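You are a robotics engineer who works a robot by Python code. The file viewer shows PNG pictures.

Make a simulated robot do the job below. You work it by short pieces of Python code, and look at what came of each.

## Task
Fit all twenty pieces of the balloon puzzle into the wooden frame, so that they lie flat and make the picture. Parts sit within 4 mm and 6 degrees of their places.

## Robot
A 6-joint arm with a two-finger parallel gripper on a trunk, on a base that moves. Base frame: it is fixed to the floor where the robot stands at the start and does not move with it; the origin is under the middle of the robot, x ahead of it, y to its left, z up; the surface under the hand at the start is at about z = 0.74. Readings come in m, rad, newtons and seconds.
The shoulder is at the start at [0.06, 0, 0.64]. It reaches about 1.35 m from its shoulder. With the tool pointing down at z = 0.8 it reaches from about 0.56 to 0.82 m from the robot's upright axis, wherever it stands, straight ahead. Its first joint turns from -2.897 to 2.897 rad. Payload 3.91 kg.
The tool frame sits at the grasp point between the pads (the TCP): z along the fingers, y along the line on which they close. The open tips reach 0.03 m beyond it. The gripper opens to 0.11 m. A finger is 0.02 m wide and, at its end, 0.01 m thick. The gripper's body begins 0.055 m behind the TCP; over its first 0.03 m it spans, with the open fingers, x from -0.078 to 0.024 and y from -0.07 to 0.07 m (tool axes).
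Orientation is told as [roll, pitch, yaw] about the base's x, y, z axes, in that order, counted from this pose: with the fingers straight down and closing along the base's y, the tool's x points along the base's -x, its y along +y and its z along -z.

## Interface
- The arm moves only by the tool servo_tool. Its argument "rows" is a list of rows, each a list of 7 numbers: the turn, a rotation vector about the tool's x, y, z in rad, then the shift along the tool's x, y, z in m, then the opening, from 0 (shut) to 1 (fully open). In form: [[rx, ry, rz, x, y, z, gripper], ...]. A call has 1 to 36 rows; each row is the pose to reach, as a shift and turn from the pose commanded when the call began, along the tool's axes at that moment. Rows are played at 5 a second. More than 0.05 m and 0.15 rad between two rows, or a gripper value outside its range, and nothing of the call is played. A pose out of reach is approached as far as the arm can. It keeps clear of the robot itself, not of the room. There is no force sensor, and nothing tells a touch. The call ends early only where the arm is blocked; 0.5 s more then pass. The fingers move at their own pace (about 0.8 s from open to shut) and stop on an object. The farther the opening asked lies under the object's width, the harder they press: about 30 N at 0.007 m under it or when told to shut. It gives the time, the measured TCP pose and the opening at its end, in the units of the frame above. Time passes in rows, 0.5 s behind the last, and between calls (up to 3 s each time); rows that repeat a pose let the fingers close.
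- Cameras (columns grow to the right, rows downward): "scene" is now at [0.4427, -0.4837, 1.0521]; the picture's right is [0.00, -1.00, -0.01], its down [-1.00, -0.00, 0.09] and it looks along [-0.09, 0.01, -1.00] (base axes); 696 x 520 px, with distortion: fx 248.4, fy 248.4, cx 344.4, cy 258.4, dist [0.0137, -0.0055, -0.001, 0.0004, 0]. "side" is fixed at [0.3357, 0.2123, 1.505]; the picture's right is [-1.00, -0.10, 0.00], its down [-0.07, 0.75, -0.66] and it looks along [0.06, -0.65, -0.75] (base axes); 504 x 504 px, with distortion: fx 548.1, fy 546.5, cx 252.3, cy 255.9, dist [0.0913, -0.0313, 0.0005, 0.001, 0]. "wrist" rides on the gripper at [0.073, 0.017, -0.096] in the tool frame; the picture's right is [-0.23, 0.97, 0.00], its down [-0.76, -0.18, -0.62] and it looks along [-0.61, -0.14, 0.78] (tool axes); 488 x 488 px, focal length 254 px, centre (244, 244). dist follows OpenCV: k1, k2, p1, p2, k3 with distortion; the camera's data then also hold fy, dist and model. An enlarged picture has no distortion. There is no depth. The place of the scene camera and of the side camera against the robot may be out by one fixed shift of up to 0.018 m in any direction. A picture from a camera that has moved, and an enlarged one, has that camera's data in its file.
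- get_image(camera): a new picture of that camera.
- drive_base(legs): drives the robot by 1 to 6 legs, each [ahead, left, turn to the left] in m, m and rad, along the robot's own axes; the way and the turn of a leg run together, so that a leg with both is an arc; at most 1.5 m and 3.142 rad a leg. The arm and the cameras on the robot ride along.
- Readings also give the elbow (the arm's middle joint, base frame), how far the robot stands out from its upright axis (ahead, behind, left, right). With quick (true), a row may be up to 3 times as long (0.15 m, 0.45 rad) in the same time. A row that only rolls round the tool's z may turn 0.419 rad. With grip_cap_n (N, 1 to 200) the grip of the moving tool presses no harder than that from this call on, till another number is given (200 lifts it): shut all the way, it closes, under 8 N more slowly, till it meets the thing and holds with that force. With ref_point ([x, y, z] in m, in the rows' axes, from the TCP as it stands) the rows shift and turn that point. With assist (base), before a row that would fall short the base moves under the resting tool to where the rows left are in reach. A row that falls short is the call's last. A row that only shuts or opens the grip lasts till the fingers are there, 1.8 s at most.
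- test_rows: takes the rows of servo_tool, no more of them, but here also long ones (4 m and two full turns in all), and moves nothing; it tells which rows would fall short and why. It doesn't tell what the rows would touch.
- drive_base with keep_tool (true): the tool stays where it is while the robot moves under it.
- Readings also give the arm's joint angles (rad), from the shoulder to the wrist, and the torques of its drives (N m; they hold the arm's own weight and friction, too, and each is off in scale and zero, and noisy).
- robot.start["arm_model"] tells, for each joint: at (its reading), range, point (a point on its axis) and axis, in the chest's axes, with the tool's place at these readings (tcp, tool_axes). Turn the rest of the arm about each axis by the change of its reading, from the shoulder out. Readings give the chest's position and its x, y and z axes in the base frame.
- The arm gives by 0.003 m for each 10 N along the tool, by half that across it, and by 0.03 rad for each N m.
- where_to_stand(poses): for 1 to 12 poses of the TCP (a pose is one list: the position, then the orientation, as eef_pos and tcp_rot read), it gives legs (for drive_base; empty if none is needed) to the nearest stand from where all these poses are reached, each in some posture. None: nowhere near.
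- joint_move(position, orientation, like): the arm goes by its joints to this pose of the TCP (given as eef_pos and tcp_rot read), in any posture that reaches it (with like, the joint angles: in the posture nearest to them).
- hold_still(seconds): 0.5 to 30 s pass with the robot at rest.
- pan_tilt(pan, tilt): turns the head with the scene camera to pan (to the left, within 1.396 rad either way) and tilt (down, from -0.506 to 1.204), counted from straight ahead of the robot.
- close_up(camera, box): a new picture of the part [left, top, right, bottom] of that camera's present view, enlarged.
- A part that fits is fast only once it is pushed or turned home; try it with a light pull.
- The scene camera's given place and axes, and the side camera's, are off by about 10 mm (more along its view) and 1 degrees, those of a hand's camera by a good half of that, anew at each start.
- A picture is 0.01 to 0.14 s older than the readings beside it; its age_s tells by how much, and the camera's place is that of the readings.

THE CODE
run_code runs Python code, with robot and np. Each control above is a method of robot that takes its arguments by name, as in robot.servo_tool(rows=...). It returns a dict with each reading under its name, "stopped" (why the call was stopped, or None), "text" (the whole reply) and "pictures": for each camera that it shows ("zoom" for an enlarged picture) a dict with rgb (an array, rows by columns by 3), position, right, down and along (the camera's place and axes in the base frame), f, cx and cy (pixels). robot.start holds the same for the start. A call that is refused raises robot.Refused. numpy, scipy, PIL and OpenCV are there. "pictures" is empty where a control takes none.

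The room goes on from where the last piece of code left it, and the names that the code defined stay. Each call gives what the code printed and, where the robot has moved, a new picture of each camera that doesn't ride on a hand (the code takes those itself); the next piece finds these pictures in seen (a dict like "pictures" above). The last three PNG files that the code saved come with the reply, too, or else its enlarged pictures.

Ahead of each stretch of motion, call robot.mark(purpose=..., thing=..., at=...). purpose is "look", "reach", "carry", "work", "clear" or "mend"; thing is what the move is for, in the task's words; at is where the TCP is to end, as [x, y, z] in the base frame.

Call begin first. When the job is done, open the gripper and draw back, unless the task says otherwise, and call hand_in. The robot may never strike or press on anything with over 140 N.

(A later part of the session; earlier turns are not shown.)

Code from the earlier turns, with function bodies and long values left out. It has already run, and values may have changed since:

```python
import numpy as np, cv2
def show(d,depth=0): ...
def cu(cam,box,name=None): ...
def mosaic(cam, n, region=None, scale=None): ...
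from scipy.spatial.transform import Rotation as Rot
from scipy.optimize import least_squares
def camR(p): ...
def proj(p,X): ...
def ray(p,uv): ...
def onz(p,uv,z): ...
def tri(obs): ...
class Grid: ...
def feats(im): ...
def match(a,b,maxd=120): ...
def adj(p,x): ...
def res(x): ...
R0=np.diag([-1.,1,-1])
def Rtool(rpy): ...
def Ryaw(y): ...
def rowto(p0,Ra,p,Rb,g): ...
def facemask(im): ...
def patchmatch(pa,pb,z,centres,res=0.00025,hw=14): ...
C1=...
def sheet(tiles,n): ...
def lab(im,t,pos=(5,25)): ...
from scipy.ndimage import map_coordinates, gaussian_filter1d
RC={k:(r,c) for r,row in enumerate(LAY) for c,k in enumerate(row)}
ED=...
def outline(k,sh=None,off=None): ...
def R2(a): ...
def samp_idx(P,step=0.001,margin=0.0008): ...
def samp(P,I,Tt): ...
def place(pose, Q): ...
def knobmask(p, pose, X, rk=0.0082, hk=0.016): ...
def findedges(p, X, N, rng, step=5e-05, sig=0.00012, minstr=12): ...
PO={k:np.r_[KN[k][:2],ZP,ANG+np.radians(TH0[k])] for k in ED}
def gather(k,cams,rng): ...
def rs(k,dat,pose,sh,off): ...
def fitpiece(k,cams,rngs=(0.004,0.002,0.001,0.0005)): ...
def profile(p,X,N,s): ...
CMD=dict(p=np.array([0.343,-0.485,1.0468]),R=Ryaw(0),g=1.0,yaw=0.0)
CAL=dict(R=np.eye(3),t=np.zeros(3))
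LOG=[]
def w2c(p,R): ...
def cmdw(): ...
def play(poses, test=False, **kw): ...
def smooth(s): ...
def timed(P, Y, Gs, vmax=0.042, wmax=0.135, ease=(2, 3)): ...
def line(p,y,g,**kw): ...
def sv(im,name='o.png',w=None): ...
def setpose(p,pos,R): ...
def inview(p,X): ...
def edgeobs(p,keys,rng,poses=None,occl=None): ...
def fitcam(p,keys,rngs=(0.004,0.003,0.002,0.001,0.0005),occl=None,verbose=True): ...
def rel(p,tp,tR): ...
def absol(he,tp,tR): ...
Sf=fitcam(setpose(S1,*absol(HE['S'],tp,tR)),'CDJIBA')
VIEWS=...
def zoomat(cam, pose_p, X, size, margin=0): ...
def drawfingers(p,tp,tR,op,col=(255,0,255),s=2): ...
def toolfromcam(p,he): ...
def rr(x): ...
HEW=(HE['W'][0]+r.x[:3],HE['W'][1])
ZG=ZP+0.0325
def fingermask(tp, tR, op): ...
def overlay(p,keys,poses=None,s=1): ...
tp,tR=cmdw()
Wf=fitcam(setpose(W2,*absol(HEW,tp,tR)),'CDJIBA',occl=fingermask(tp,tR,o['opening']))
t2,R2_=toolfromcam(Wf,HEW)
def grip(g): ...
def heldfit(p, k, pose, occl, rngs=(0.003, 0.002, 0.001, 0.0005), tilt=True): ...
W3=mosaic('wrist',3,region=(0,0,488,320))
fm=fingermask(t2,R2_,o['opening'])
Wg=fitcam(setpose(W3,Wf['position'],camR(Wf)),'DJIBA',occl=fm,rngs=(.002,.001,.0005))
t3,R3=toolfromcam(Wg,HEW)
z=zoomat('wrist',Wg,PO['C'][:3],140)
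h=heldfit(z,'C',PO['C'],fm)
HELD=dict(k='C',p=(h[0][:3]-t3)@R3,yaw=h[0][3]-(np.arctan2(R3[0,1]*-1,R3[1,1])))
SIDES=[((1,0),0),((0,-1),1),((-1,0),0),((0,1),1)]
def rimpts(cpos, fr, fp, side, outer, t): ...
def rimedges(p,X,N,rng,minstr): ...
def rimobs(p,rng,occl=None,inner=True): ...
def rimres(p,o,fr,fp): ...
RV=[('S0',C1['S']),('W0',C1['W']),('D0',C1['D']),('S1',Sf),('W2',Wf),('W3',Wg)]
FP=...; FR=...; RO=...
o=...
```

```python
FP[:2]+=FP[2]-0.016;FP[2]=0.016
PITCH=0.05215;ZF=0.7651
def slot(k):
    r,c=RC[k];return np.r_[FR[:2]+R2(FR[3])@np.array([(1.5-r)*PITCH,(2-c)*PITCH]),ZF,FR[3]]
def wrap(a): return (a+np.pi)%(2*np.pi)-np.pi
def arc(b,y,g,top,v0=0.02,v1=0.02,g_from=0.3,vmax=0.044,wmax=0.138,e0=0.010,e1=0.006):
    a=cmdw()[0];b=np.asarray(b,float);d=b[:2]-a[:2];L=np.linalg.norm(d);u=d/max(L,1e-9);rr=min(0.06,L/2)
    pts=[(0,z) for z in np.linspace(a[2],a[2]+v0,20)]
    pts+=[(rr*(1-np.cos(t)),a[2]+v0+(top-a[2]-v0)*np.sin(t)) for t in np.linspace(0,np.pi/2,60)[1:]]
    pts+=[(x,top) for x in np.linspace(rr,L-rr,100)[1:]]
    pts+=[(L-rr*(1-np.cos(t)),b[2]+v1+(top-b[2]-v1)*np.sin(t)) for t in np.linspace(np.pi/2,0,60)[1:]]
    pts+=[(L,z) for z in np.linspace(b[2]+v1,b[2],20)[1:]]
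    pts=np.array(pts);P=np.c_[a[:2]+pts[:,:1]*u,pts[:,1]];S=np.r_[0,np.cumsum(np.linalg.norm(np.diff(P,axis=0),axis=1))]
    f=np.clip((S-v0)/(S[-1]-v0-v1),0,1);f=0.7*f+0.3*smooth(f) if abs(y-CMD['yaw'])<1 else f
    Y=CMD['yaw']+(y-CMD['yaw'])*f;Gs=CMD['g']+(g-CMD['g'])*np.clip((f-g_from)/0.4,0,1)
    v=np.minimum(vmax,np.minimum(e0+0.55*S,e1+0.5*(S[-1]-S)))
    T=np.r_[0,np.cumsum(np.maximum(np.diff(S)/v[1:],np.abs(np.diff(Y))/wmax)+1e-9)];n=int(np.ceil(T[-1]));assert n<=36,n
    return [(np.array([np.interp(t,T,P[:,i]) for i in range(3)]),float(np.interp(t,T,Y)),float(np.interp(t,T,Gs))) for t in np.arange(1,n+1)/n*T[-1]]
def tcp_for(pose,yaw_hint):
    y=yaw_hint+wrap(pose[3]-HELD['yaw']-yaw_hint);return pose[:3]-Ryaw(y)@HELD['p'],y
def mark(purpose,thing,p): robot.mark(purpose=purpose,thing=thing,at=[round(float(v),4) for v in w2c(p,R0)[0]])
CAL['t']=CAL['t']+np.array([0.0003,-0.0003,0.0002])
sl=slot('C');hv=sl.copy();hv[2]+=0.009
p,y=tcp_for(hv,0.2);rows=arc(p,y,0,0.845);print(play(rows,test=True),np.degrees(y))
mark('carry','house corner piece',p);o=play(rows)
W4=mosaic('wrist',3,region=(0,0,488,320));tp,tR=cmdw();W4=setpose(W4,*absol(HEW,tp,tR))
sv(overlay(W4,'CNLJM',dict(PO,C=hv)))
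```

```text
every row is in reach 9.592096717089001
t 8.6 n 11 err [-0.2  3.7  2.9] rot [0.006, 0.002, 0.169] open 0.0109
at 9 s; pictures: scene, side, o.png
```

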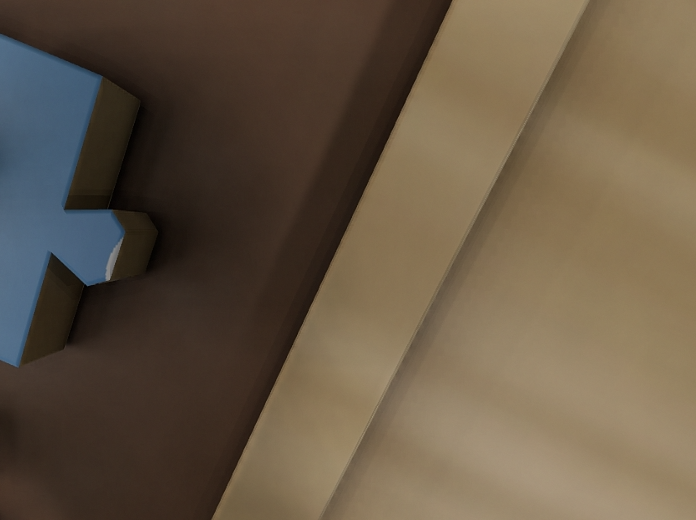

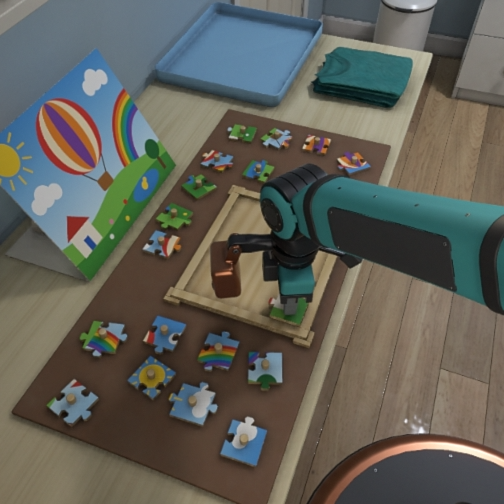

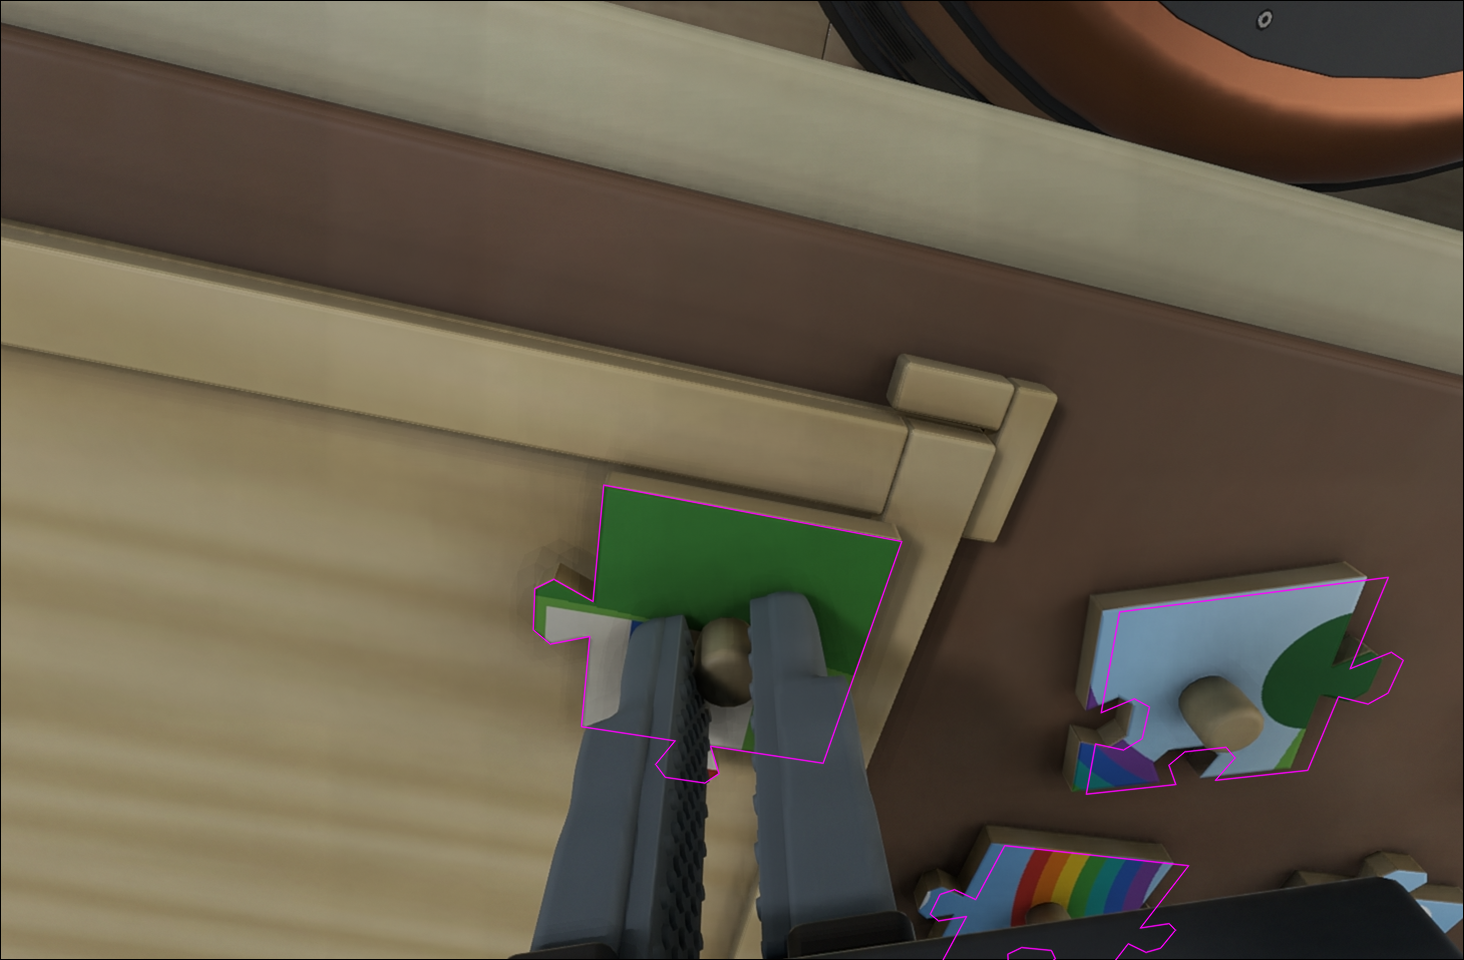

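```python
def both(*fs):
    def f(p,X):
        ok=np.ones(len(X),bool)
        for g in fs:
            if g is not None: ok&=g(p,X)
        return ok
    return f
def heldmask(k,pose,grow=0.002):
    poly=outline(k).astype(np.float32)*1000
    def f(p,X):
        c=np.asarray(p['position']);ok=np.ones(len(X),bool)
        for z in (pose[2],pose[2]-0.0035,pose[2]-0.007):
            q=X+(c-X)*((z-X[:,2])/(c[2]-X[:,2]))[:,None];q=(q[:,:2]-pose[:2])@R2(pose[3])*1000
            ok&=np.array([cv2.pointPolygonTest(poly,(float(a),float(b)),True)<-grow*1000 for a,b in q])
        return ok
    return f
def fitcam2(p,keys,rngs=(0.003,0.002,0.001,0.0005),occl=None,rim=True,verbose=True):
    if 'flt' not in p: p['flt']=p['rgb'].astype(np.float32)
    p00=p;x=np.zeros(6)
    for rng in rngs:
        O=edgeobs(p,keys,rng,occl=occl);RO=rimobs(p,rng,occl,inner=rng<0.0021) if rim else [];sc=max(0.0001,rng/6)
        def f(x):
            q=adj(p00,x)
            return np.concatenate([((onz(q,o['uv'],o['X'][:,2])-o['X'])*o['N3']).sum(1)/sc for o in O]+[rimres(q,o,FR,FP)/sc for o in RO]+[x[:3]/(0.003 if rng>0.0011 else 0.01),x[3:]/0.003])
        r=least_squares(f,x,loss='cauchy',x_scale=[.01]*3+[.001]*3);x=r.x;p=adj(p00,x)
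    p['cov']=np.linalg.inv(r.jac.T@r.jac)
    if verbose: print('fit',' '.join(o['k']+str(len(o['uv'])) for o in O),[(o['side'],int(o['outer']),len(o['t'])) for o in RO],'med',round(np.median(np.abs(r.fun[:-6]))*sc*1000,3))
    return p
def toolyaw(R): return np.arctan2(-R[0,1],R[1,1])
def offs(pose,sl): return np.r_[(pose[:2]-sl[:2])@R2(sl[3])*1000,(pose[2]-sl[2])*1000,np.degrees(wrap(pose[3]-sl[3]))].round(2)
def heldguess(tp,tR): return np.r_[tp+tR@HELD['p'],toolyaw(tR)+HELD['yaw']]
RD=t3-np.array(LOG[-2]['o']['eef_pos']);print(RD)
tg=np.array(o['eef_pos'])+RD;fm=fingermask(tg,tR,0.011)
W4f=fitcam2(setpose(W4,*absol(HEW,tg,tR)),'NLM',occl=both(fm,heldmask('C',heldguess(tg,tR))))
t4,R4=toolfromcam(W4f,HEW);print('tool-cmd',(t4-tp)*1000,'tool-reading',(t4-tg)*1000,Rot.from_matrix(R4@tR.T).as_rotvec())
h=heldfit(W4f,'C',heldguess(t4,R4),fingermask(t4,R4,0.011));print(offs(h[0],sl),h[1:],(h[0][:3]-t4)@R4*1000)
zd=zoomat('side',C1['D'],h[0][:3],84);hd=heldfit(zd,'C',h[0],fingermask(t4,R4,0.011),tilt=False);print(offs(hd[0],sl),hd[1:])
VIEWS.append(dict(p=CMD['p'].copy(),R=CMD['R'].copy(),W=(W4f['position'],camR(W4f)),o=LOG[-1]['o']))
sv(overlay(zd,'C',{'C':h[0]},2))
```

```text
[ 7.77646470e-04 -6.18877850e-05  4.67591069e-03]
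fit N242 L28 [(2, 0, 62), (3, 1, 13)] med 0.049
tool-cmd [0.21751154 2.47249136 1.188532  ] tool-reading [-0.22604141 -0.64102325 -0.94764789] [0.00451924 0.00186865 0.00494789]
[-0.82  2.6  10.16  0.25] (array([-0.00898383, -0.00380279]), 121, np.float64(0.009666480852907241)) [ 1.00405562 -0.05151815 32.57046619]
[-3.1   9.06 18.9   0.02] (array([-1.32562888e-05,  3.22329017e-04]), 89, np.float64(0.044128678353247325))
at 9 s; pictures: o.png
```

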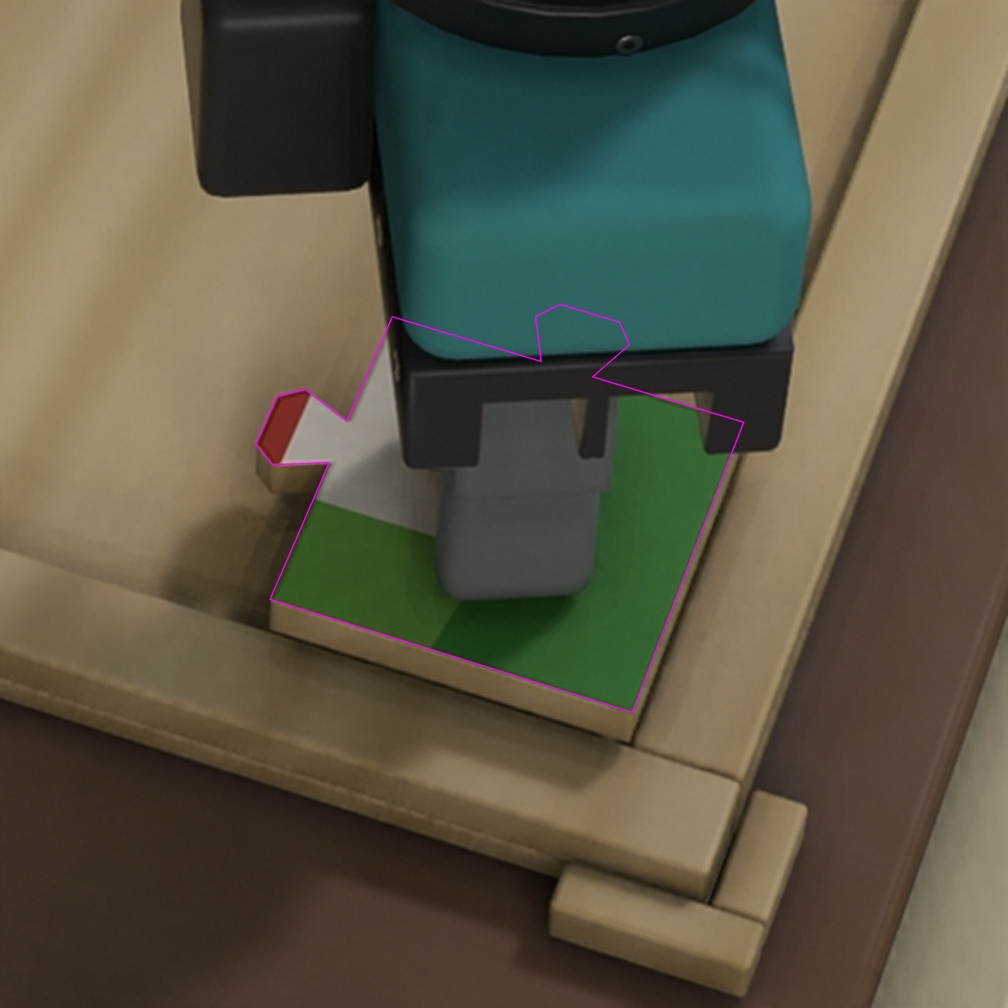

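```python
PLACED=[];LOOSE=list(ED)
def tiles_for(p):  # one picture of the wrist view, from tiles
    return mosaic('wrist',3,region=(0,0,488,320))
def look(held=True,skip='',verbose=True):
    global LAST
    o=LOG[-1]['o'];tp,tR=cmdw();Wm=tiles_for(None)
    tg=np.array(o['eef_pos'])+RD;op=o['opening'];fm=fingermask(tg,tR,op);k=HELD['k'] if held else ''
    keys=[c for c in ED if c!=k and c not in skip]
    q=fitcam2(setpose(Wm,*absol(HEW,tg,tR)),keys,occl=both(fm,heldmask(k,heldguess(tg,tR),0.003) if held else None),verbose=verbose)
    t,R=toolfromcam(q,HEW);LAST=dict(cam=q,t=t,R=R,op=op)
    VIEWS.append(dict(p=CMD['p'].copy(),R=CMD['R'].copy(),W=(q['position'],camR(q)),o=o))
    if verbose: print('tool-cmd',((t-tp)*1000).round(2),'tool-read',((t-tg)*1000).round(2),'rot',Rot.from_matrix(R@tR.T).as_rotvec().round(4))
    if held:
        h=heldfit(q,k,heldguess(t,R),fingermask(t,R,op));LAST['h']=h[0];LAST['tilt']=h[1]
        HELD['p']=(h[0][:3]-t)@R;HELD['yaw']=h[0][3]-toolyaw(R)
        if verbose: print('piece off',offs(h[0],slot(k)),'tilt',h[1].round(4),h[2],round(h[3],3),'in hand',(HELD['p']*1000).round(2),round(np.degrees(HELD['yaw']),2))
    return LAST
def correction(goal,h):
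    # commanded pose that brings the piece from h to goal
    tp,_=cmdw();dy=wrap(goal[3]-h[3]);y=CMD['yaw']+dy
    return tp+(goal[:3]-h[:3])-(Ryaw(y)-Ryaw(CMD['yaw']))@HELD['p'],y
def small(im,w=500): sv(im,w=w)
def crop(p,X,half=330,im=None):
    im=p['rgb'] if im is None else im;u,v=proj(p,X).astype(int);return im[max(0,v-half):v+half,max(0,u-half):u+half]
goal=sl.copy();goal[2]+=0.0088
p,y=correction(goal,h[0]);mark('carry','house corner piece',p);o=play([(p,y,0)])
L=look();small(crop(L['cam'],L['h'][:3]))
```

```text
t 9.1 n 1 err [0.4 2.7 1.5] rot [0.005, -0.001, 0.162] open 0.0109 
fit N243 [(2, 0, 47), (3, 1, 17)] med 0.044
tool-cmd [0.07 1.61 1.09] tool-read [-0.95 -0.53  0.3 ] rot [ 0.0063  0.0014 -0.0012]
piece off [ 0.06 -0.81  8.73 -0.34] tilt [-0.0073 -0.004 ] 121 0.011 in hand [ 1.02 -0.05 32.54] -24.48
at 9 s; pictures: scene, side, o.png
```

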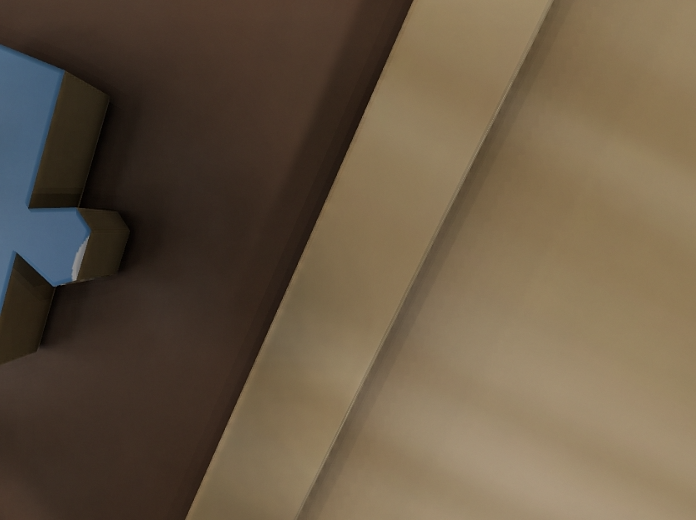

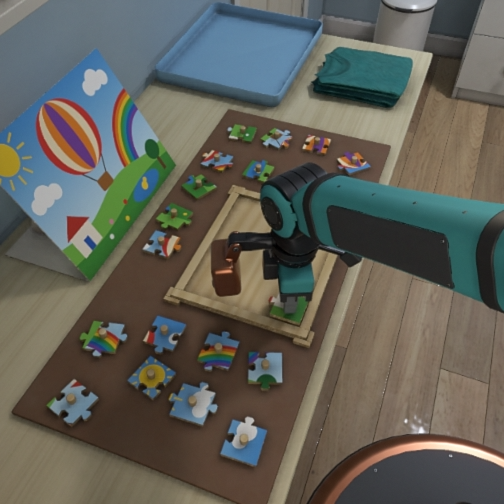

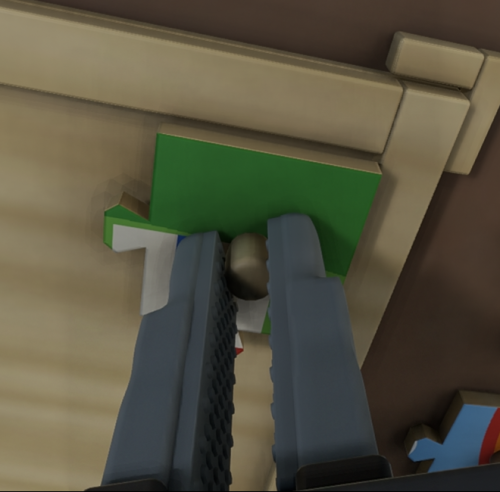

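```python
def hold(s):
    o=robot.hold_still(seconds=s);LOG.append(dict(p=CMD['p'].copy(),R=CMD['R'].copy(),o={k:v for k,v in o.items() if k!='pictures'}))
    print('t',o['time'],'err',((np.array(o['eef_pos'])-CMD['p'])*1000).round(1),o['tcp_rot']);return o
hold(1.0);L=look();small(crop(L['cam'],L['h'][:3]),100)
for l in LOG: print(l['o']['time'],l['o']['joint angles'],l['o']['joint torques'],l['o']['chest position'],l['o']['chest axes'][2],l['o']['robot x, y, heading'])
```

```text
t 10.1 err [0.5 2.7 1.6] [0.005, -0.001, 0.162]
fit N243 [(2, 0, 47), (3, 1, 17)] med 0.044
tool-cmd [0.08 1.62 1.3 ] tool-read [-1.04 -0.52  0.41] rot [ 0.005   0.0017 -0.0013]
piece off [ 0.07 -0.84  8.94 -0.36] tilt [-0.0087 -0.0032] 121 0.012 in hand [ 1.02 -0.05 32.54] -24.49
3.5 [0.567, 0.072, 0.0, 1.803, 0.0, 1.267, -1.093] [0.8, -28.63, 3.08, -20.25, 0.44, -0.53, -0.17] [0.0622, -0.0006, 0.6395] [0.0029, -0.0012, 1.0] [-0.0008, -0.0013, 0.0]
5.3 [0.565, 0.133, 0.0, 1.946, -0.005, 1.059, -1.087] [0.66, -30.37, 3.77, -20.28, 0.3, -0.65, -0.18] [0.0623, -0.0007, 0.6395] [0.0031, -0.0014, 1.0] [-0.0008, -0.0013, 0.0]
5.9 [0.569, 0.131, 0.0, 1.946, 0.003, 1.058, -1.094] [0.95, -30.23, 2.87, -19.22, 0.27, -0.61, -0.1] [0.0623, -0.0007, 0.6395] [0.0031, -0.0014, 1.0] [-0.0008, -0.0013, 0.0]
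8.6 [0.874, -0.22, 0.0, 2.285, 0.003, 1.079, -1.045] [0.94, -11.23, 3.27, -20.15, 0.39, -0.74, -0.25] [0.0607, -0.0004, 0.6391] [0.0016, -0.0007, 1.0] [-0.0008, -0.0013, 0.0]
9.1 [0.88, -0.213, 0.0, 2.283, 0.003, 1.077, -1.042] [1.22, -10.57, 3.59, -19.94, 0.23, -0.64, -0.15] [0.0607, -0.0004, 0.6391] [0.0016, -0.0008, 1.0] [-0.0008, -0.0013, 0.0]
10.1 [0.878, -0.213, 0.0, 2.283, 0.003, 1.077, -1.042] [0.02, -10.83, 2.44, -19.99, 0.36, -0.57, -0.2] [0.0607, -0.0004, 0.6391] [0.0015, -0.0007, 1.0] [-0.0008, -0.0013, 0.0]
at 10 s; pictures: scene, side, o.png
```

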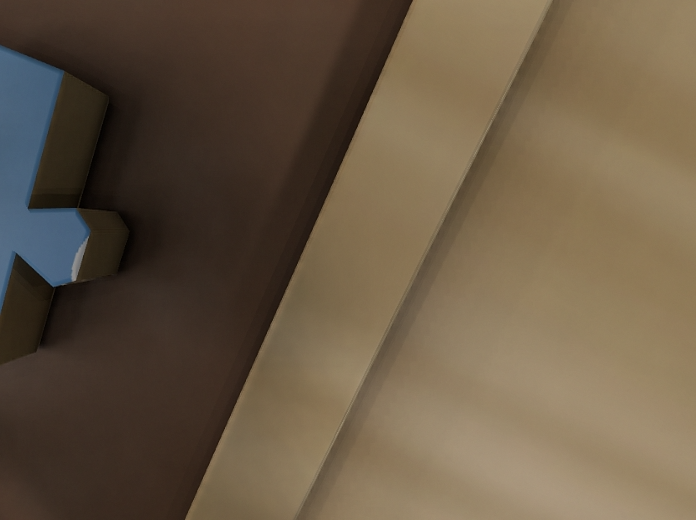

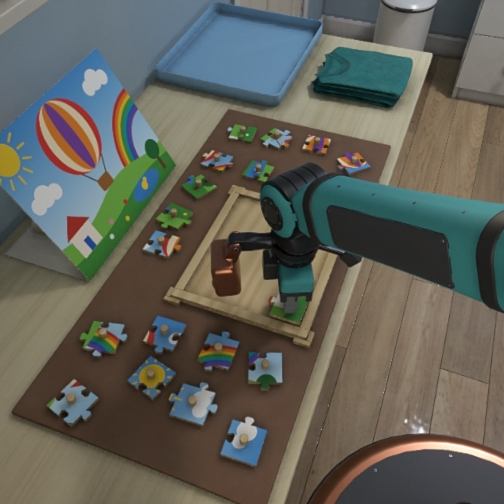

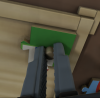

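```python
def ramp(p,y,g,fr):
    a=cmdw()[0];y0=CMD['yaw'];return [(a+(p-a)*f,y0+(y-y0)*f,g) for f in fr]
goal=sl.copy();goal[2]+=0.0085
p,y=correction(goal,L['h']);mark('carry','house corner piece',p);o=play(ramp(p,y,0,[.5,1]))
L=look();small(crop(L['cam'],L['h'][:3]),100);print(o['joint angles'])
```

```text
t 11.0 n 2 err [-0.2  1.9  2.5] rot [-0.004, 0.003, 0.17] open 0.0109 
fit N242 [(2, 0, 46), (3, 1, 17)] med 0.049
tool-cmd [1.17 1.25 1.05] tool-read [ 0.8  -0.05 -0.69] rot [-0.0024  0.0009  0.0018]
piece off [ 1.24 -0.31  8.26  0.18] tilt [-0.0153 -0.0055] 122 0.011 in hand [ 1.01 -0.05 32.53] -24.49
[0.874, -0.215, 0.0, 2.285, -0.002, 1.068, -1.042]
at 11 s; pictures: scene, side, o.png
```

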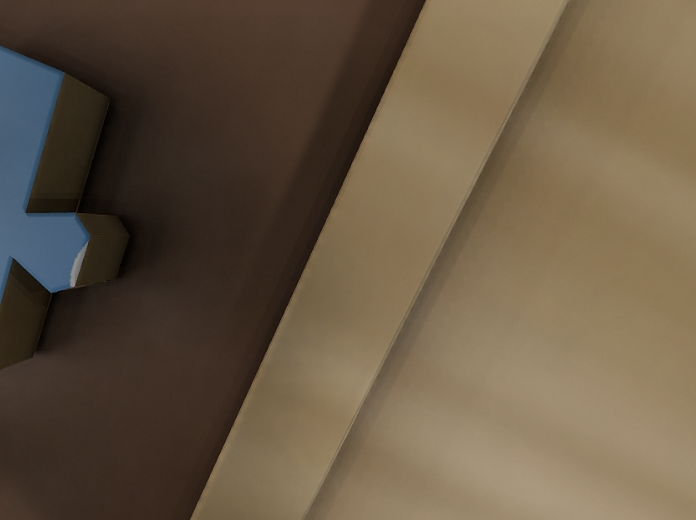

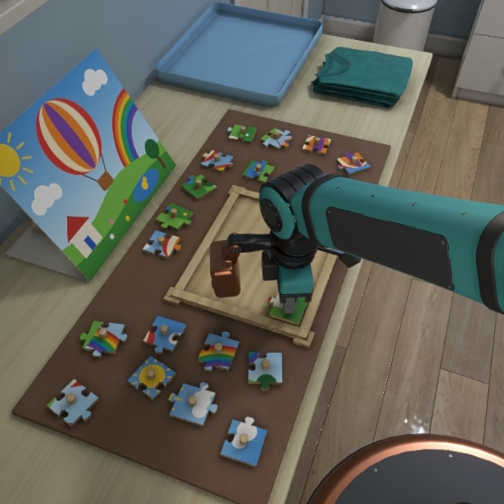

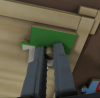

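```python
def tc(v):  # true tool pose of a view, and its commanded pose in the world frame
    R=v['W'][1]@HEW[1].T;t=v['W'][0]-R@HEW[0];return t,R,CAL['R']@v['p']+CAL['t'],CAL['R']@v['R']
def tipoff(v):
    t,R,tp,tR=tc(v);return (t+R@[0,0,.0325])-(tp+tR@[0,0,.0325]),Rot.from_matrix(R@tR.T).as_rotvec()
for v in VIEWS: a,b=tipoff(v);print(v['p'].round(3),(a*1000).round(2),b.round(4))
m=np.mean([tipoff(VIEWS[i])[0] for i in (3,5,6)],0);print(m)
goal=sl.copy();goal[:2]+=R2(FR[3])@[0.0002,-0.0002];goal[2]+=0.005
p,y=tcp_for(goal,0.17);p=p-m;y-=0.001
mark('carry','house corner piece',p);o=play(ramp(p,y,0,[.6,1]))
L=look();small(crop(L['cam'],L['h'][:3]),300);print(o['joint angles'],o['joint torques'])
```

```text
[ 0.343 -0.485  1.047] [ 1.38 -1.51 -0.05] [0. 0. 0.]
[ 0.59  -0.338  0.9  ] [-0.37  0.32 -0.2 ] [0.0005 0.0021 0.0008]
[ 0.591 -0.339  0.787] [ 0.31  0.46 -0.12] [-0.0043 -0.      0.0002]
[ 0.331 -0.325  0.801] [0.16 2.62 1.19] [0.0045 0.0019 0.0049]
[ 0.331 -0.328  0.8  ] [0.02 1.81 1.09] [ 0.0063  0.0014 -0.0012]
[ 0.331 -0.328  0.8  ] [0.03 1.78 1.3 ] [ 0.005   0.0017 -0.0013]
[ 0.331 -0.327  0.799] [1.14 1.17 1.05] [-0.0024  0.0009  0.0018]
[0.00044133 0.00185505 0.00118048]
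t 11.6 n 2 err [-0.2  1.4  3.7] rot [-0.006, 0.002, 0.169] open 0.0109 
fit L10 N243 [(2, 0, 45), (3, 1, 18)] med 0.053
tool-cmd [0.24 0.54 1.54] tool-read [-0.22 -0.28 -1.39] rot [-0.0031  0.0007  0.0037]
piece off [ 0.56 -1.68  5.52  0.15] tilt [-0.0032 -0.0196] 123 0.052 in hand [ 0.83 -0.19 32.37] -24.5
[0.878, -0.213, 0.0, 2.288, -0.002, 1.063, -1.045] [0.14, -10.29, 2.8, -19.21, 0.22, -0.68, -0.16]
at 12 s; pictures: scene, side, o.png
```

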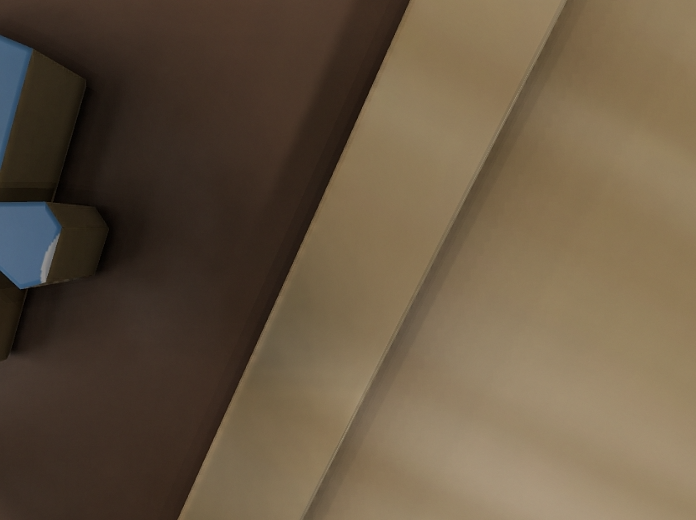

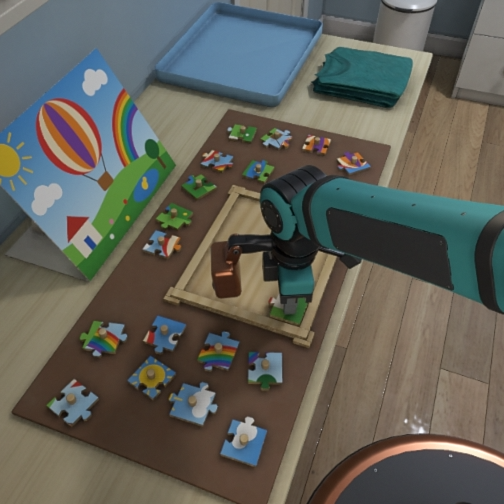

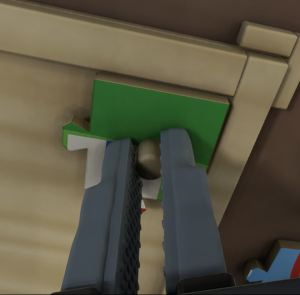

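```python
q=L['cam'];t,R=L['t'],L['R']
g=np.r_[t+R@[0.00102,-0.00005,0.03254],toolyaw(R)+np.radians(-24.49)]
for rngs in [(0.001,0.0005),(0.0005,0.0004)]:
    h=heldfit(q,'C',g,fingermask(t,R,0.011),rngs=rngs);print(offs(h[0],sl),h[1:],(h[0][:3]-t)@R*1000)
z=zoomat('wrist',q,g[:3],140)
h=heldfit(z,'C',g,fingermask(t,R,0.011),rngs=rngs);print(offs(h[0],sl),h[1:],(h[0][:3]-t)@R*1000)
im=overlay(z,'C',{'C':g},2)
o_=edgeobs(z,'C',0.001,{'C':g},fingermask(t,R,0.011))[0]
for u in o_['uv']: cv2.circle(im,(int(u[0]*2+.5),int(u[1]*2+.5)),2,(255,255,0),-1)
sv(im)
```

```text
[ 0.31 -1.62  5.51  0.17] (array([-0.01388355, -0.00497179]), 123, np.float64(0.040625073840743674)) [ 1.04126412 -0.0334151  32.37895781]
[ 0.29 -1.62  5.52  0.18] (array([-0.01415352, -0.00544679]), 123, np.float64(0.025872124586345597)) [ 1.05719371e+00 -2.34311123e-02  3.23661024e+01]
[ 0.33 -1.6   5.5   0.18] (array([-0.01504382, -0.00705045]), 122, np.float64(0.017730630056370295)) [ 1.01957632e+00 -2.23274741e-02  3.23918577e+01]
at 12 s; pictures: o.png
```

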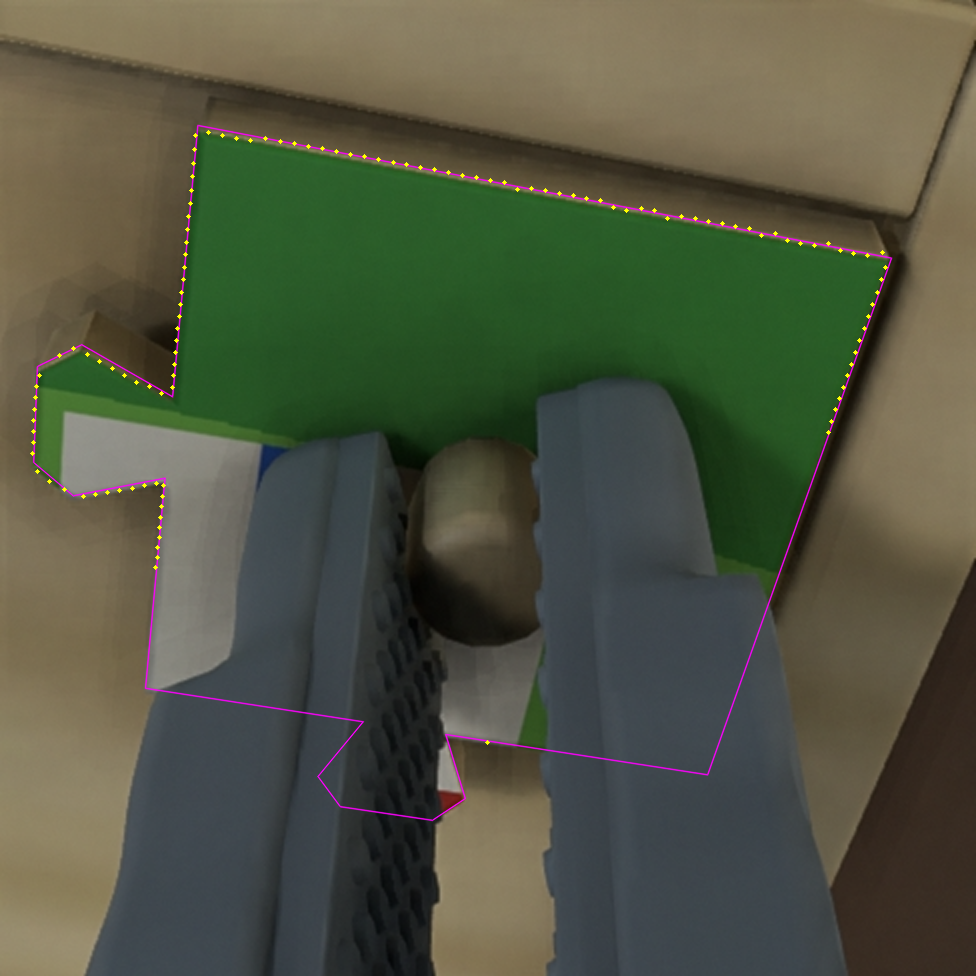

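```python
def woodish(c):
    R=np.maximum(c[...,0],1);g=c[...,1]/R;b=c[...,2]/R
    return ((g>0.66)&(g<0.96)&(b>0.38)&(b<0.74))|(c.max(-1)<30)
def findedges(p,X,N,rng,step=0.00005,sig=0.00011,minstr=10):
    s=np.arange(-rng-0.0006,rng+0.0006,step)
    if 'flt' not in p: p['flt']=p['rgb'].astype(np.float32)
    Tn=np.cross(N,[0,0,1.]);prof=0;H,W=p['rgb'].shape[:2];ok=np.ones(len(X),bool)
    for o in (-0.0003,0,0.0003):
        uv=proj(p,X[:,None]+o*Tn[:,None]+s[None,:,None]*N[:,None])
        ok&=((uv[...,0]>2)&(uv[...,0]<W-3)&(uv[...,1]>2)&(uv[...,1]<H-3)).all(1)
        prof=prof+cv2.remap(p['flt'],uv[...,0].astype(np.float32),uv[...,1].astype(np.float32),cv2.INTER_LINEAR)/3
    g=gaussian_filter1d(prof,sig/step,axis=1,order=1)*(sig/step)*2.5
    mag=np.linalg.norm(g,axis=2)
    vin=np.roll(prof,8,1);vout=np.roll(prof,-6,1)
    good=(~woodish(vin)|((vin[...,2]>0.66*vin[...,0])&(vin.max(2)>1.4*vout.max(2))&(vin.max(2)>110)))&(woodish(vout)|(vout.max(2)<0.72*vin.max(2)))
    pk=(mag>=np.roll(mag,1,1))&(mag>=np.roll(mag,-1,1))
    sc=mag*good*pk*(np.abs(s)<=rng)*(1-0.3*np.abs(s)/rng)
    j=sc.argmax(1).clip(1,len(s)-2);i=np.arange(len(X))
    a,b,c=mag[i,j-1],mag[i,j],mag[i,j+1];den=a+c-2*b
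    dj=np.where(den<-1e-6,(a-c)/(2*np.minimum(den,-1e-6)),0).clip(-1,1)
    return s[j]+dj*step,ok&(sc[i,j]>minstr)
h=heldfit(q,'C',g,fingermask(t,R,0.011));print(offs(h[0],sl),h[1:],(h[0][:3]-t)@R*1000)
HELD['p']=np.array([0.00102,-0.00005,0.03254]);HELD['yaw']=np.radians(-24.49)
goal=sl.copy();goal[2]-=0.0005
p,y=tcp_for(goal,0.17);p=p-[0.00035,0.0011,0.0012];y-=0.002
mark('carry','house corner piece',p);o=play(ramp(p,y,0,[.6,1]))
L=look();small(crop(L['cam'],L['h'][:3]),300);print(o['joint angles'],o['joint torques'])
```

```text
[ 0.61 -1.64  5.29  0.13] (array([-0.01070677,  0.00713354]), 123, np.float64(0.00963213465352904)) [ 0.77336579 -0.17797121 32.59848594]
t 12.3 n 2 err [-0.8  0.8  2.7] rot [-0.004, 0.002, 0.169] open 0.0109 
fit N189 [(2, 0, 40), (3, 1, 17)] med 0.052
tool-cmd [ 0.43 -0.01  1.95] tool-read [ 0.64 -0.23  0.01] rot [-0.0032  0.0018  0.0063]
piece off [ 0.38 -1.16  0.38  0.24] tilt [-0.0143 -0.0016] 123 0.013 in hand [ 0.98 -0.06 32.41] -24.5
[0.876, -0.208, 0.0, 2.295, -0.002, 1.052, -1.045] [-0.47, -10.1, 3.27, -18.06, 0.34, -0.54, -0.08]
at 12 s; pictures: scene, side, o.png
```

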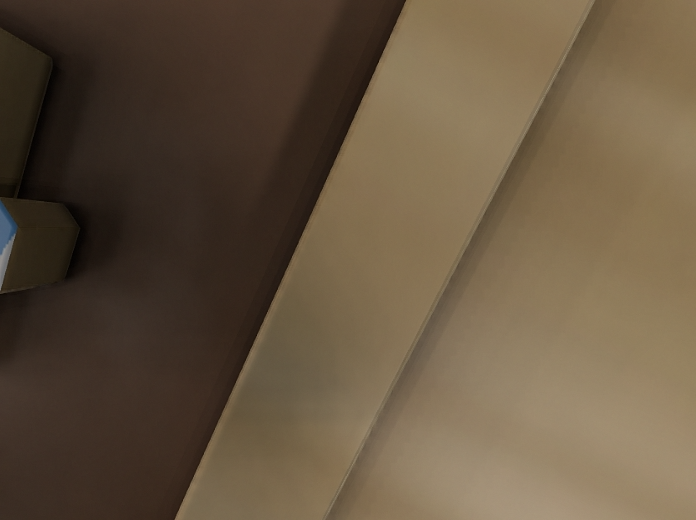

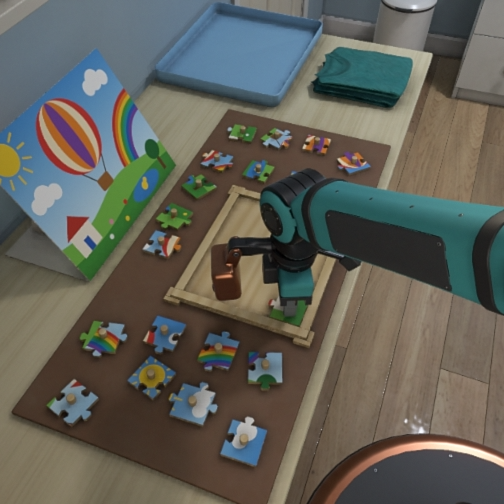

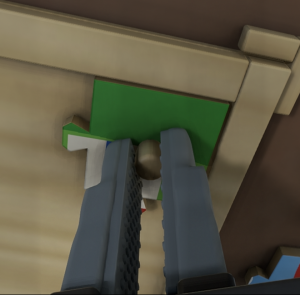

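```python
AM=robot.start['arm_model'];JI=[0,1,3,4,5,6]
def fk(q):
    Rr=np.eye(3);tt=np.zeros(3)
    for j,a in zip(JI,q):
        ax=np.array(AM['axis'][j]);ax=ax/np.linalg.norm(ax);pt=np.array(AM['point'][j]);Rj=Rot.from_rotvec(ax*(a-AM['at'][j])).as_matrix()
        tt=tt+Rr@(pt-Rj@pt);Rr=Rr@Rj
    CR=np.array(robot.start['chest axes']).T;u,s,vt=np.linalg.svd(np.array(AM['tool_axes']).T)
    return np.array(robot.start['chest position'])+CR@(Rr@np.array(AM['tcp'])+tt),CR@Rr@(u@vt)
def ik(p,R,q0):
    def f(q):
        a,b=fk(q);return np.r_[a-p,Rot.from_matrix(b@R.T).as_rotvec()*0.3]
    return least_squares(f,q0).x
np.set_printoptions(suppress=True,linewidth=160)
prev=None
for v in VIEWS:
    q0=np.array(v['o']['joint angles'])[JI];t,R,tp,tR=tc(v)
    qc=ik(v['p'],v['R'],q0);qa=ik(*w2c(t,R),q0)
    print(v['o']['time'],'dcmd',((qc-prev)*1000).round(1) if prev is not None else '','act-cmd',((qa-qc)*1000).round(1),'read-cmd',((q0-qc)*1000).round(1));prev=qc
```

```text
0.0 dcmd  act-cmd [-0.8  3.4 -3.4 -0.  -0.   0.8] read-cmd [-0.3 -6.1  5.1 -0.   1.2  0.3]
3.5 dcmd [-475.2  135.   120.9   -0.  -255.9  -48.4] act-cmd [-0.4  0.1  0.3 -0.7  1.7 -0.2] read-cmd [-2.1 -8.1  6.2 -0.   2.2 -0.3]
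5.3 dcmd [   1.    61.7  141.8    0.  -203.5   -1. ] act-cmd [-2.2 -0.8  1.2 -4.2 -2.8  4.1] read-cmd [-5.1 -8.8  7.4 -5.  -2.3  6.7]
8.6 dcmd [ 308.4 -351.4  341.8   -0.     9.5   47.8] act-cmd [-3.4 -2.4 -0.3  1.6  7.4 -2.3] read-cmd [ -4.5 -10.4   4.5   3.    8.1   0.9]
9.1 dcmd [ 3.9  5.  -1.5  0.  -3.5  0.5] act-cmd [-1.1 -0.9 -1.4  3.3  8.1  0.7] read-cmd [-2.3 -8.4  4.1  3.   9.6  3.4]
10.1 dcmd [-0. -0.  0.  0.  0.  0.] act-cmd [-1.7 -1.4 -1.4  2.1  7.8  1.9] read-cmd [-4.3 -8.4  4.1  3.   9.6  3.4]
11.0 dcmd [-1.5 -0.6  1.4  0.  -0.8 -4.7] act-cmd [-5.1 -1.7 -0.6 -2.6  1.1  4.5] read-cmd [-6.8 -9.8  4.7 -2.   1.4  8.1]
11.6 dcmd [ 1.   2.9  4.3  0.  -7.2  1.4] act-cmd [-2.5 -2.4 -1.  -2.9  1.5  0.2] read-cmd [ -3.8 -10.6   3.3  -2.    3.6   3.7]
12.3 dcmd [ -1.4   3.1   8.4   0.  -11.5   2.4] act-cmd [-2.4 -1.6 -2.6 -3.9  2.9 -1.9] read-cmd [-4.4 -8.8  2.  -2.   4.1  1.3]
at 12 s; pictures: none, as the robot has not moved
```

```python
goal=sl.copy();goal[:2]+=R2(FR[3])@[-0.0001,0.0002];goal[2]=L['h'][2]
p,y=correction(goal,L['h']);mark('carry','house corner piece',p);o=play([(p,y,0)])
L=look();small(crop(L['cam'],L['h'][:3]),100)
```

```text
t 12.9 n 1 err [0.1 1.9 3.5] rot [0.001, 0.001, 0.16] open 0.0109 
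fit N216 [(2, 0, 44), (3, 1, 14)] med 0.053
tool-cmd [ 0.31 -0.72  1.7 ] tool-read [-0.4  -2.   -1.04] rot [-0.001   0.0021  0.0015]
piece off [-0.07 -0.43  0.14 -0.27] tilt [-0.0087  0.0012] 124 0.016 in hand [ 0.97 -0.04 32.4 ] -24.49
at 13 s; pictures: scene, side, o.png
```

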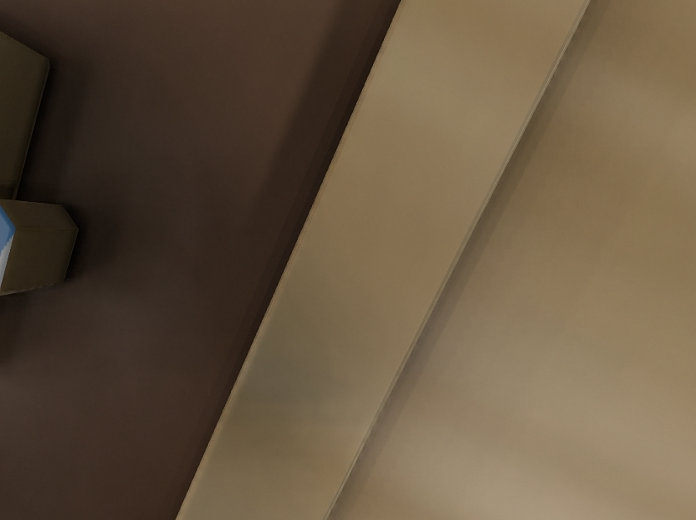

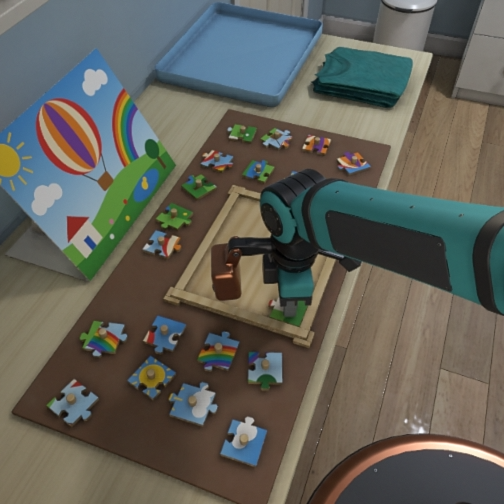

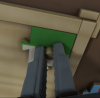

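```python
NAME=dict(A='sky piece beside the roof',B='rainbow foot piece',C='house corner piece',D='balloon left piece',E='red flower piece',F='tree trunk corner piece',G='balloon right piece',H='white flower piece',I='sun corner piece',J='top sky piece',K='left cloud piece',L='rainbow edge piece',M='cloud corner piece',N='tree top piece',O='pond piece',P='basket piece',Q='sun ray top piece',R='balloon middle piece',S='roof piece',T='balloon top piece')
GO=0.29
def release():
    k=HELD['k'];PO[k]=LAST['h'].copy();PO[k][2]=ZF;PLACED.append(k);LOOSE.remove(k)
    mark('clear',NAME[k],cmdw()[0]);grip(GO);HELD['k']=''
def goto(k,yawdeg,off=(0,0,0),top=0.85):
    p=np.r_[PO[k][:2],ZG]-np.array(off);rows=arc(p,np.radians(yawdeg),GO,top,v0=0.016,v1=0.016,e0=0.012,e1=0.006)
    t=play(rows,test=True);assert 'every row' in t,t
    mark('reach',NAME[k],p);return play(rows)
ZF=0.7652
release();o=goto('H',10,off=(0,0,-0.0005))
L=look(held=False);print('knob in tool',(PO['H'][:3]-L['t'])@L['R']*1000);small(crop(L['cam'],PO['H'][:3],im=overlay(L['cam'],ED)),400)
```

```text
t 13.5 n 1 err [0.3 1.6 1.1] rot [0.001, 0.003, 0.16] open 0.0319 
t 17.4 n 17 err [-0.3  2.1  0.9] rot [0.004, 0.003, 0.176] open 0.0319 
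fit G149 H131 O76 P158 [] med 0.031
tool-cmd [ 1.85 -0.39  0.11] tool-read [ 1.53 -1.9  -0.01] rot [0.0008 0.0014 0.0015]
knob in tool [ 1.71563499  0.67955289 33.11551603]
at 17 s; pictures: scene, side, o.png
```

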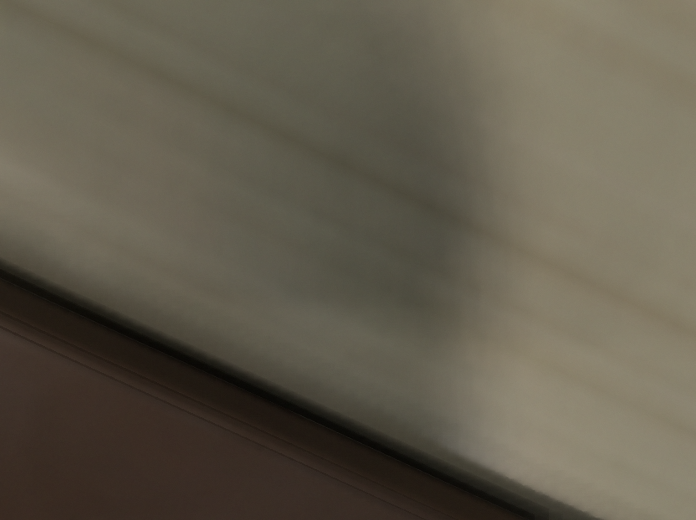

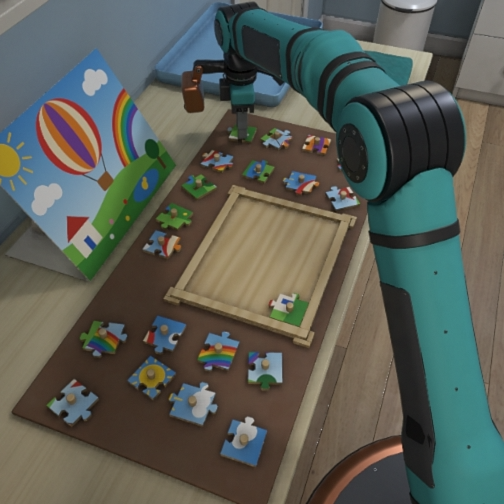

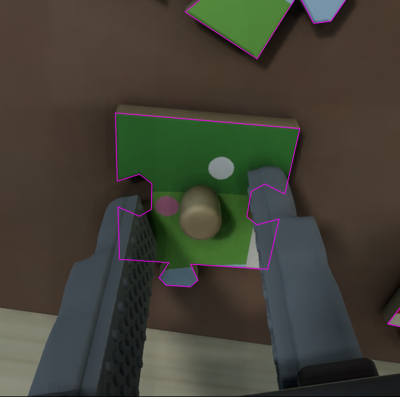

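```python
def grab(k):
    mark('reach',NAME[k],cmdw()[0]);grip(0.0)
    t,R=LAST['t'],LAST['R'];pp=(PO[k][:3]-t)@R;pp[1]=0
    HELD.update(k=k,p=pp,yaw=PO[k][3]-toolyaw(R));return look()
def remeasure(p,keys,occl=None,verbose=True,minn=60):
    for k in keys:
        pose=PO[k].copy();ok=True
        for rng in (0.0008,0.0004,0.0003):
            O=edgeobs(p,k,rng,{k:pose},occl)
            if not O or len(O[0]['uv'])<minn: ok=False;break
            o=O[0];E=onz(p,o['uv'],pose[2])[:,:2]
            r=least_squares(lambda x:np.r_[(((E-x[:2])@R2(x[2])-o['Q'])*o['N']).sum(1)/0.00008,(x[:2]-PO[k][:2])/0.0005,(x[2]-PO[k][3])/0.01],pose[[0,1,3]],loss='cauchy',x_scale=[1e-3,1e-3,.03]);pose[[0,1,3]]=r.x
        if ok:
            if verbose: print(k,offs(pose,slot(k))[[0,1,3]],'was',offs(PO[k],slot(k))[[0,1,3]],len(E),round(np.median(np.abs(r.fun))*0.08,3))
            PO[k]=pose
def segdist(P,A):  # signed distance of points P to polygon A (positive outside)
    B=np.roll(A,-1,0);d=B-A;t=(((P[:,None]-A)*d).sum(2)/(d*d).sum(1)).clip(0,1);D=np.linalg.norm(P[:,None]-A-t[...,None]*d,axis=2).min(1)
    y=P[:,1,None];cr=((A[:,1]>y)!=(B[:,1]>y))&(P[:,0,None]<A[:,0]+(y-A[:,1])*d[:,0]/np.where(d[:,1]==0,1e-12,d[:,1]))
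    return np.where(cr.sum(1)%2==1,-D,D)
def nbrs(k): return [c for c in PLACED if c!=k and max(abs(RC[c][0]-RC[k][0]),abs(RC[c][1]-RC[k][1]))==1]
def clear(k,pose,detail=False):
    A=place(pose,outline(k))[:,:2];out={}
    for c in nbrs(k):
        B=place(PO[c],outline(c))[:,:2];out[c]=min(segdist(A,B).min(),segdist(B,A).min())
    Q=(A-FR[:2])@R2(FR[3]);out['rim']=(FP[:2]-np.abs(Q)).min()
    return {a:round(b*1000,2) for a,b in out.items()} if detail else min(out.values())
from scipy.optimize import minimize
def bestpose(k,pull=0.12):
    sl=slot(k);ps=lambda x:np.r_[sl[:2]+R2(sl[3])@x[:2]/1000,ZF,sl[3]+x[2]/36]
    f=lambda x:-min(clear(k,ps(x))*1000,0.6)+pull*np.sum(x**2)
    n=[offs(PO[c],slot(c)) for c in nbrs(k)];x0=np.r_[np.mean(n,0)[:2],0] if n else np.zeros(3)
    r=min((minimize(f,x,method='Nelder-Mead',options=dict(xatol=.01,fatol=.002,initial_simplex=x+np.vstack([np.zeros(3),np.eye(3)*.3]))) for x in (x0,np.zeros(3))),key=lambda r:r.fun)
    p=ps(r.x);print('aim',k,offs(p,sl)[[0,1,3]],{a:float(b) for a,b in clear(k,p,True).items()});return p
L=grab('H')
zd=zoomat('side',C1['D'],PO['C'][:3],84);remeasure(zd,'C');aim=bestpose('H');small(crop(L['cam'],L['h'][:3],im=overlay(L['cam'],'H',{'H':L['h']})),300)
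```

```text
t 18.0 n 1 err [-1.   1.2  1.8] rot [0.004, 0.005, 0.176] open 0.0108 
fit G157 O75 P158 [] med 0.026
tool-cmd [ 1.77 -1.34  0.49] tool-read [ 2.15 -1.94 -0.53] rot [0.0012 0.0023 0.0014]
piece off [ 253.04 -379.24   -4.62    6.57] tilt [-0.0139  0.0019] 115 0.051 in hand [ 1.79 -0.19 32.97] -18.38
C [-0.38 -0.12 -0.45] was [-0.07 -0.43 -0.27] 190 0.023
aim H [-0.37 -0.04  0.01] {'C': 0.28, 'rim': 0.28}
at 18 s; pictures: scene, side, o.png
```

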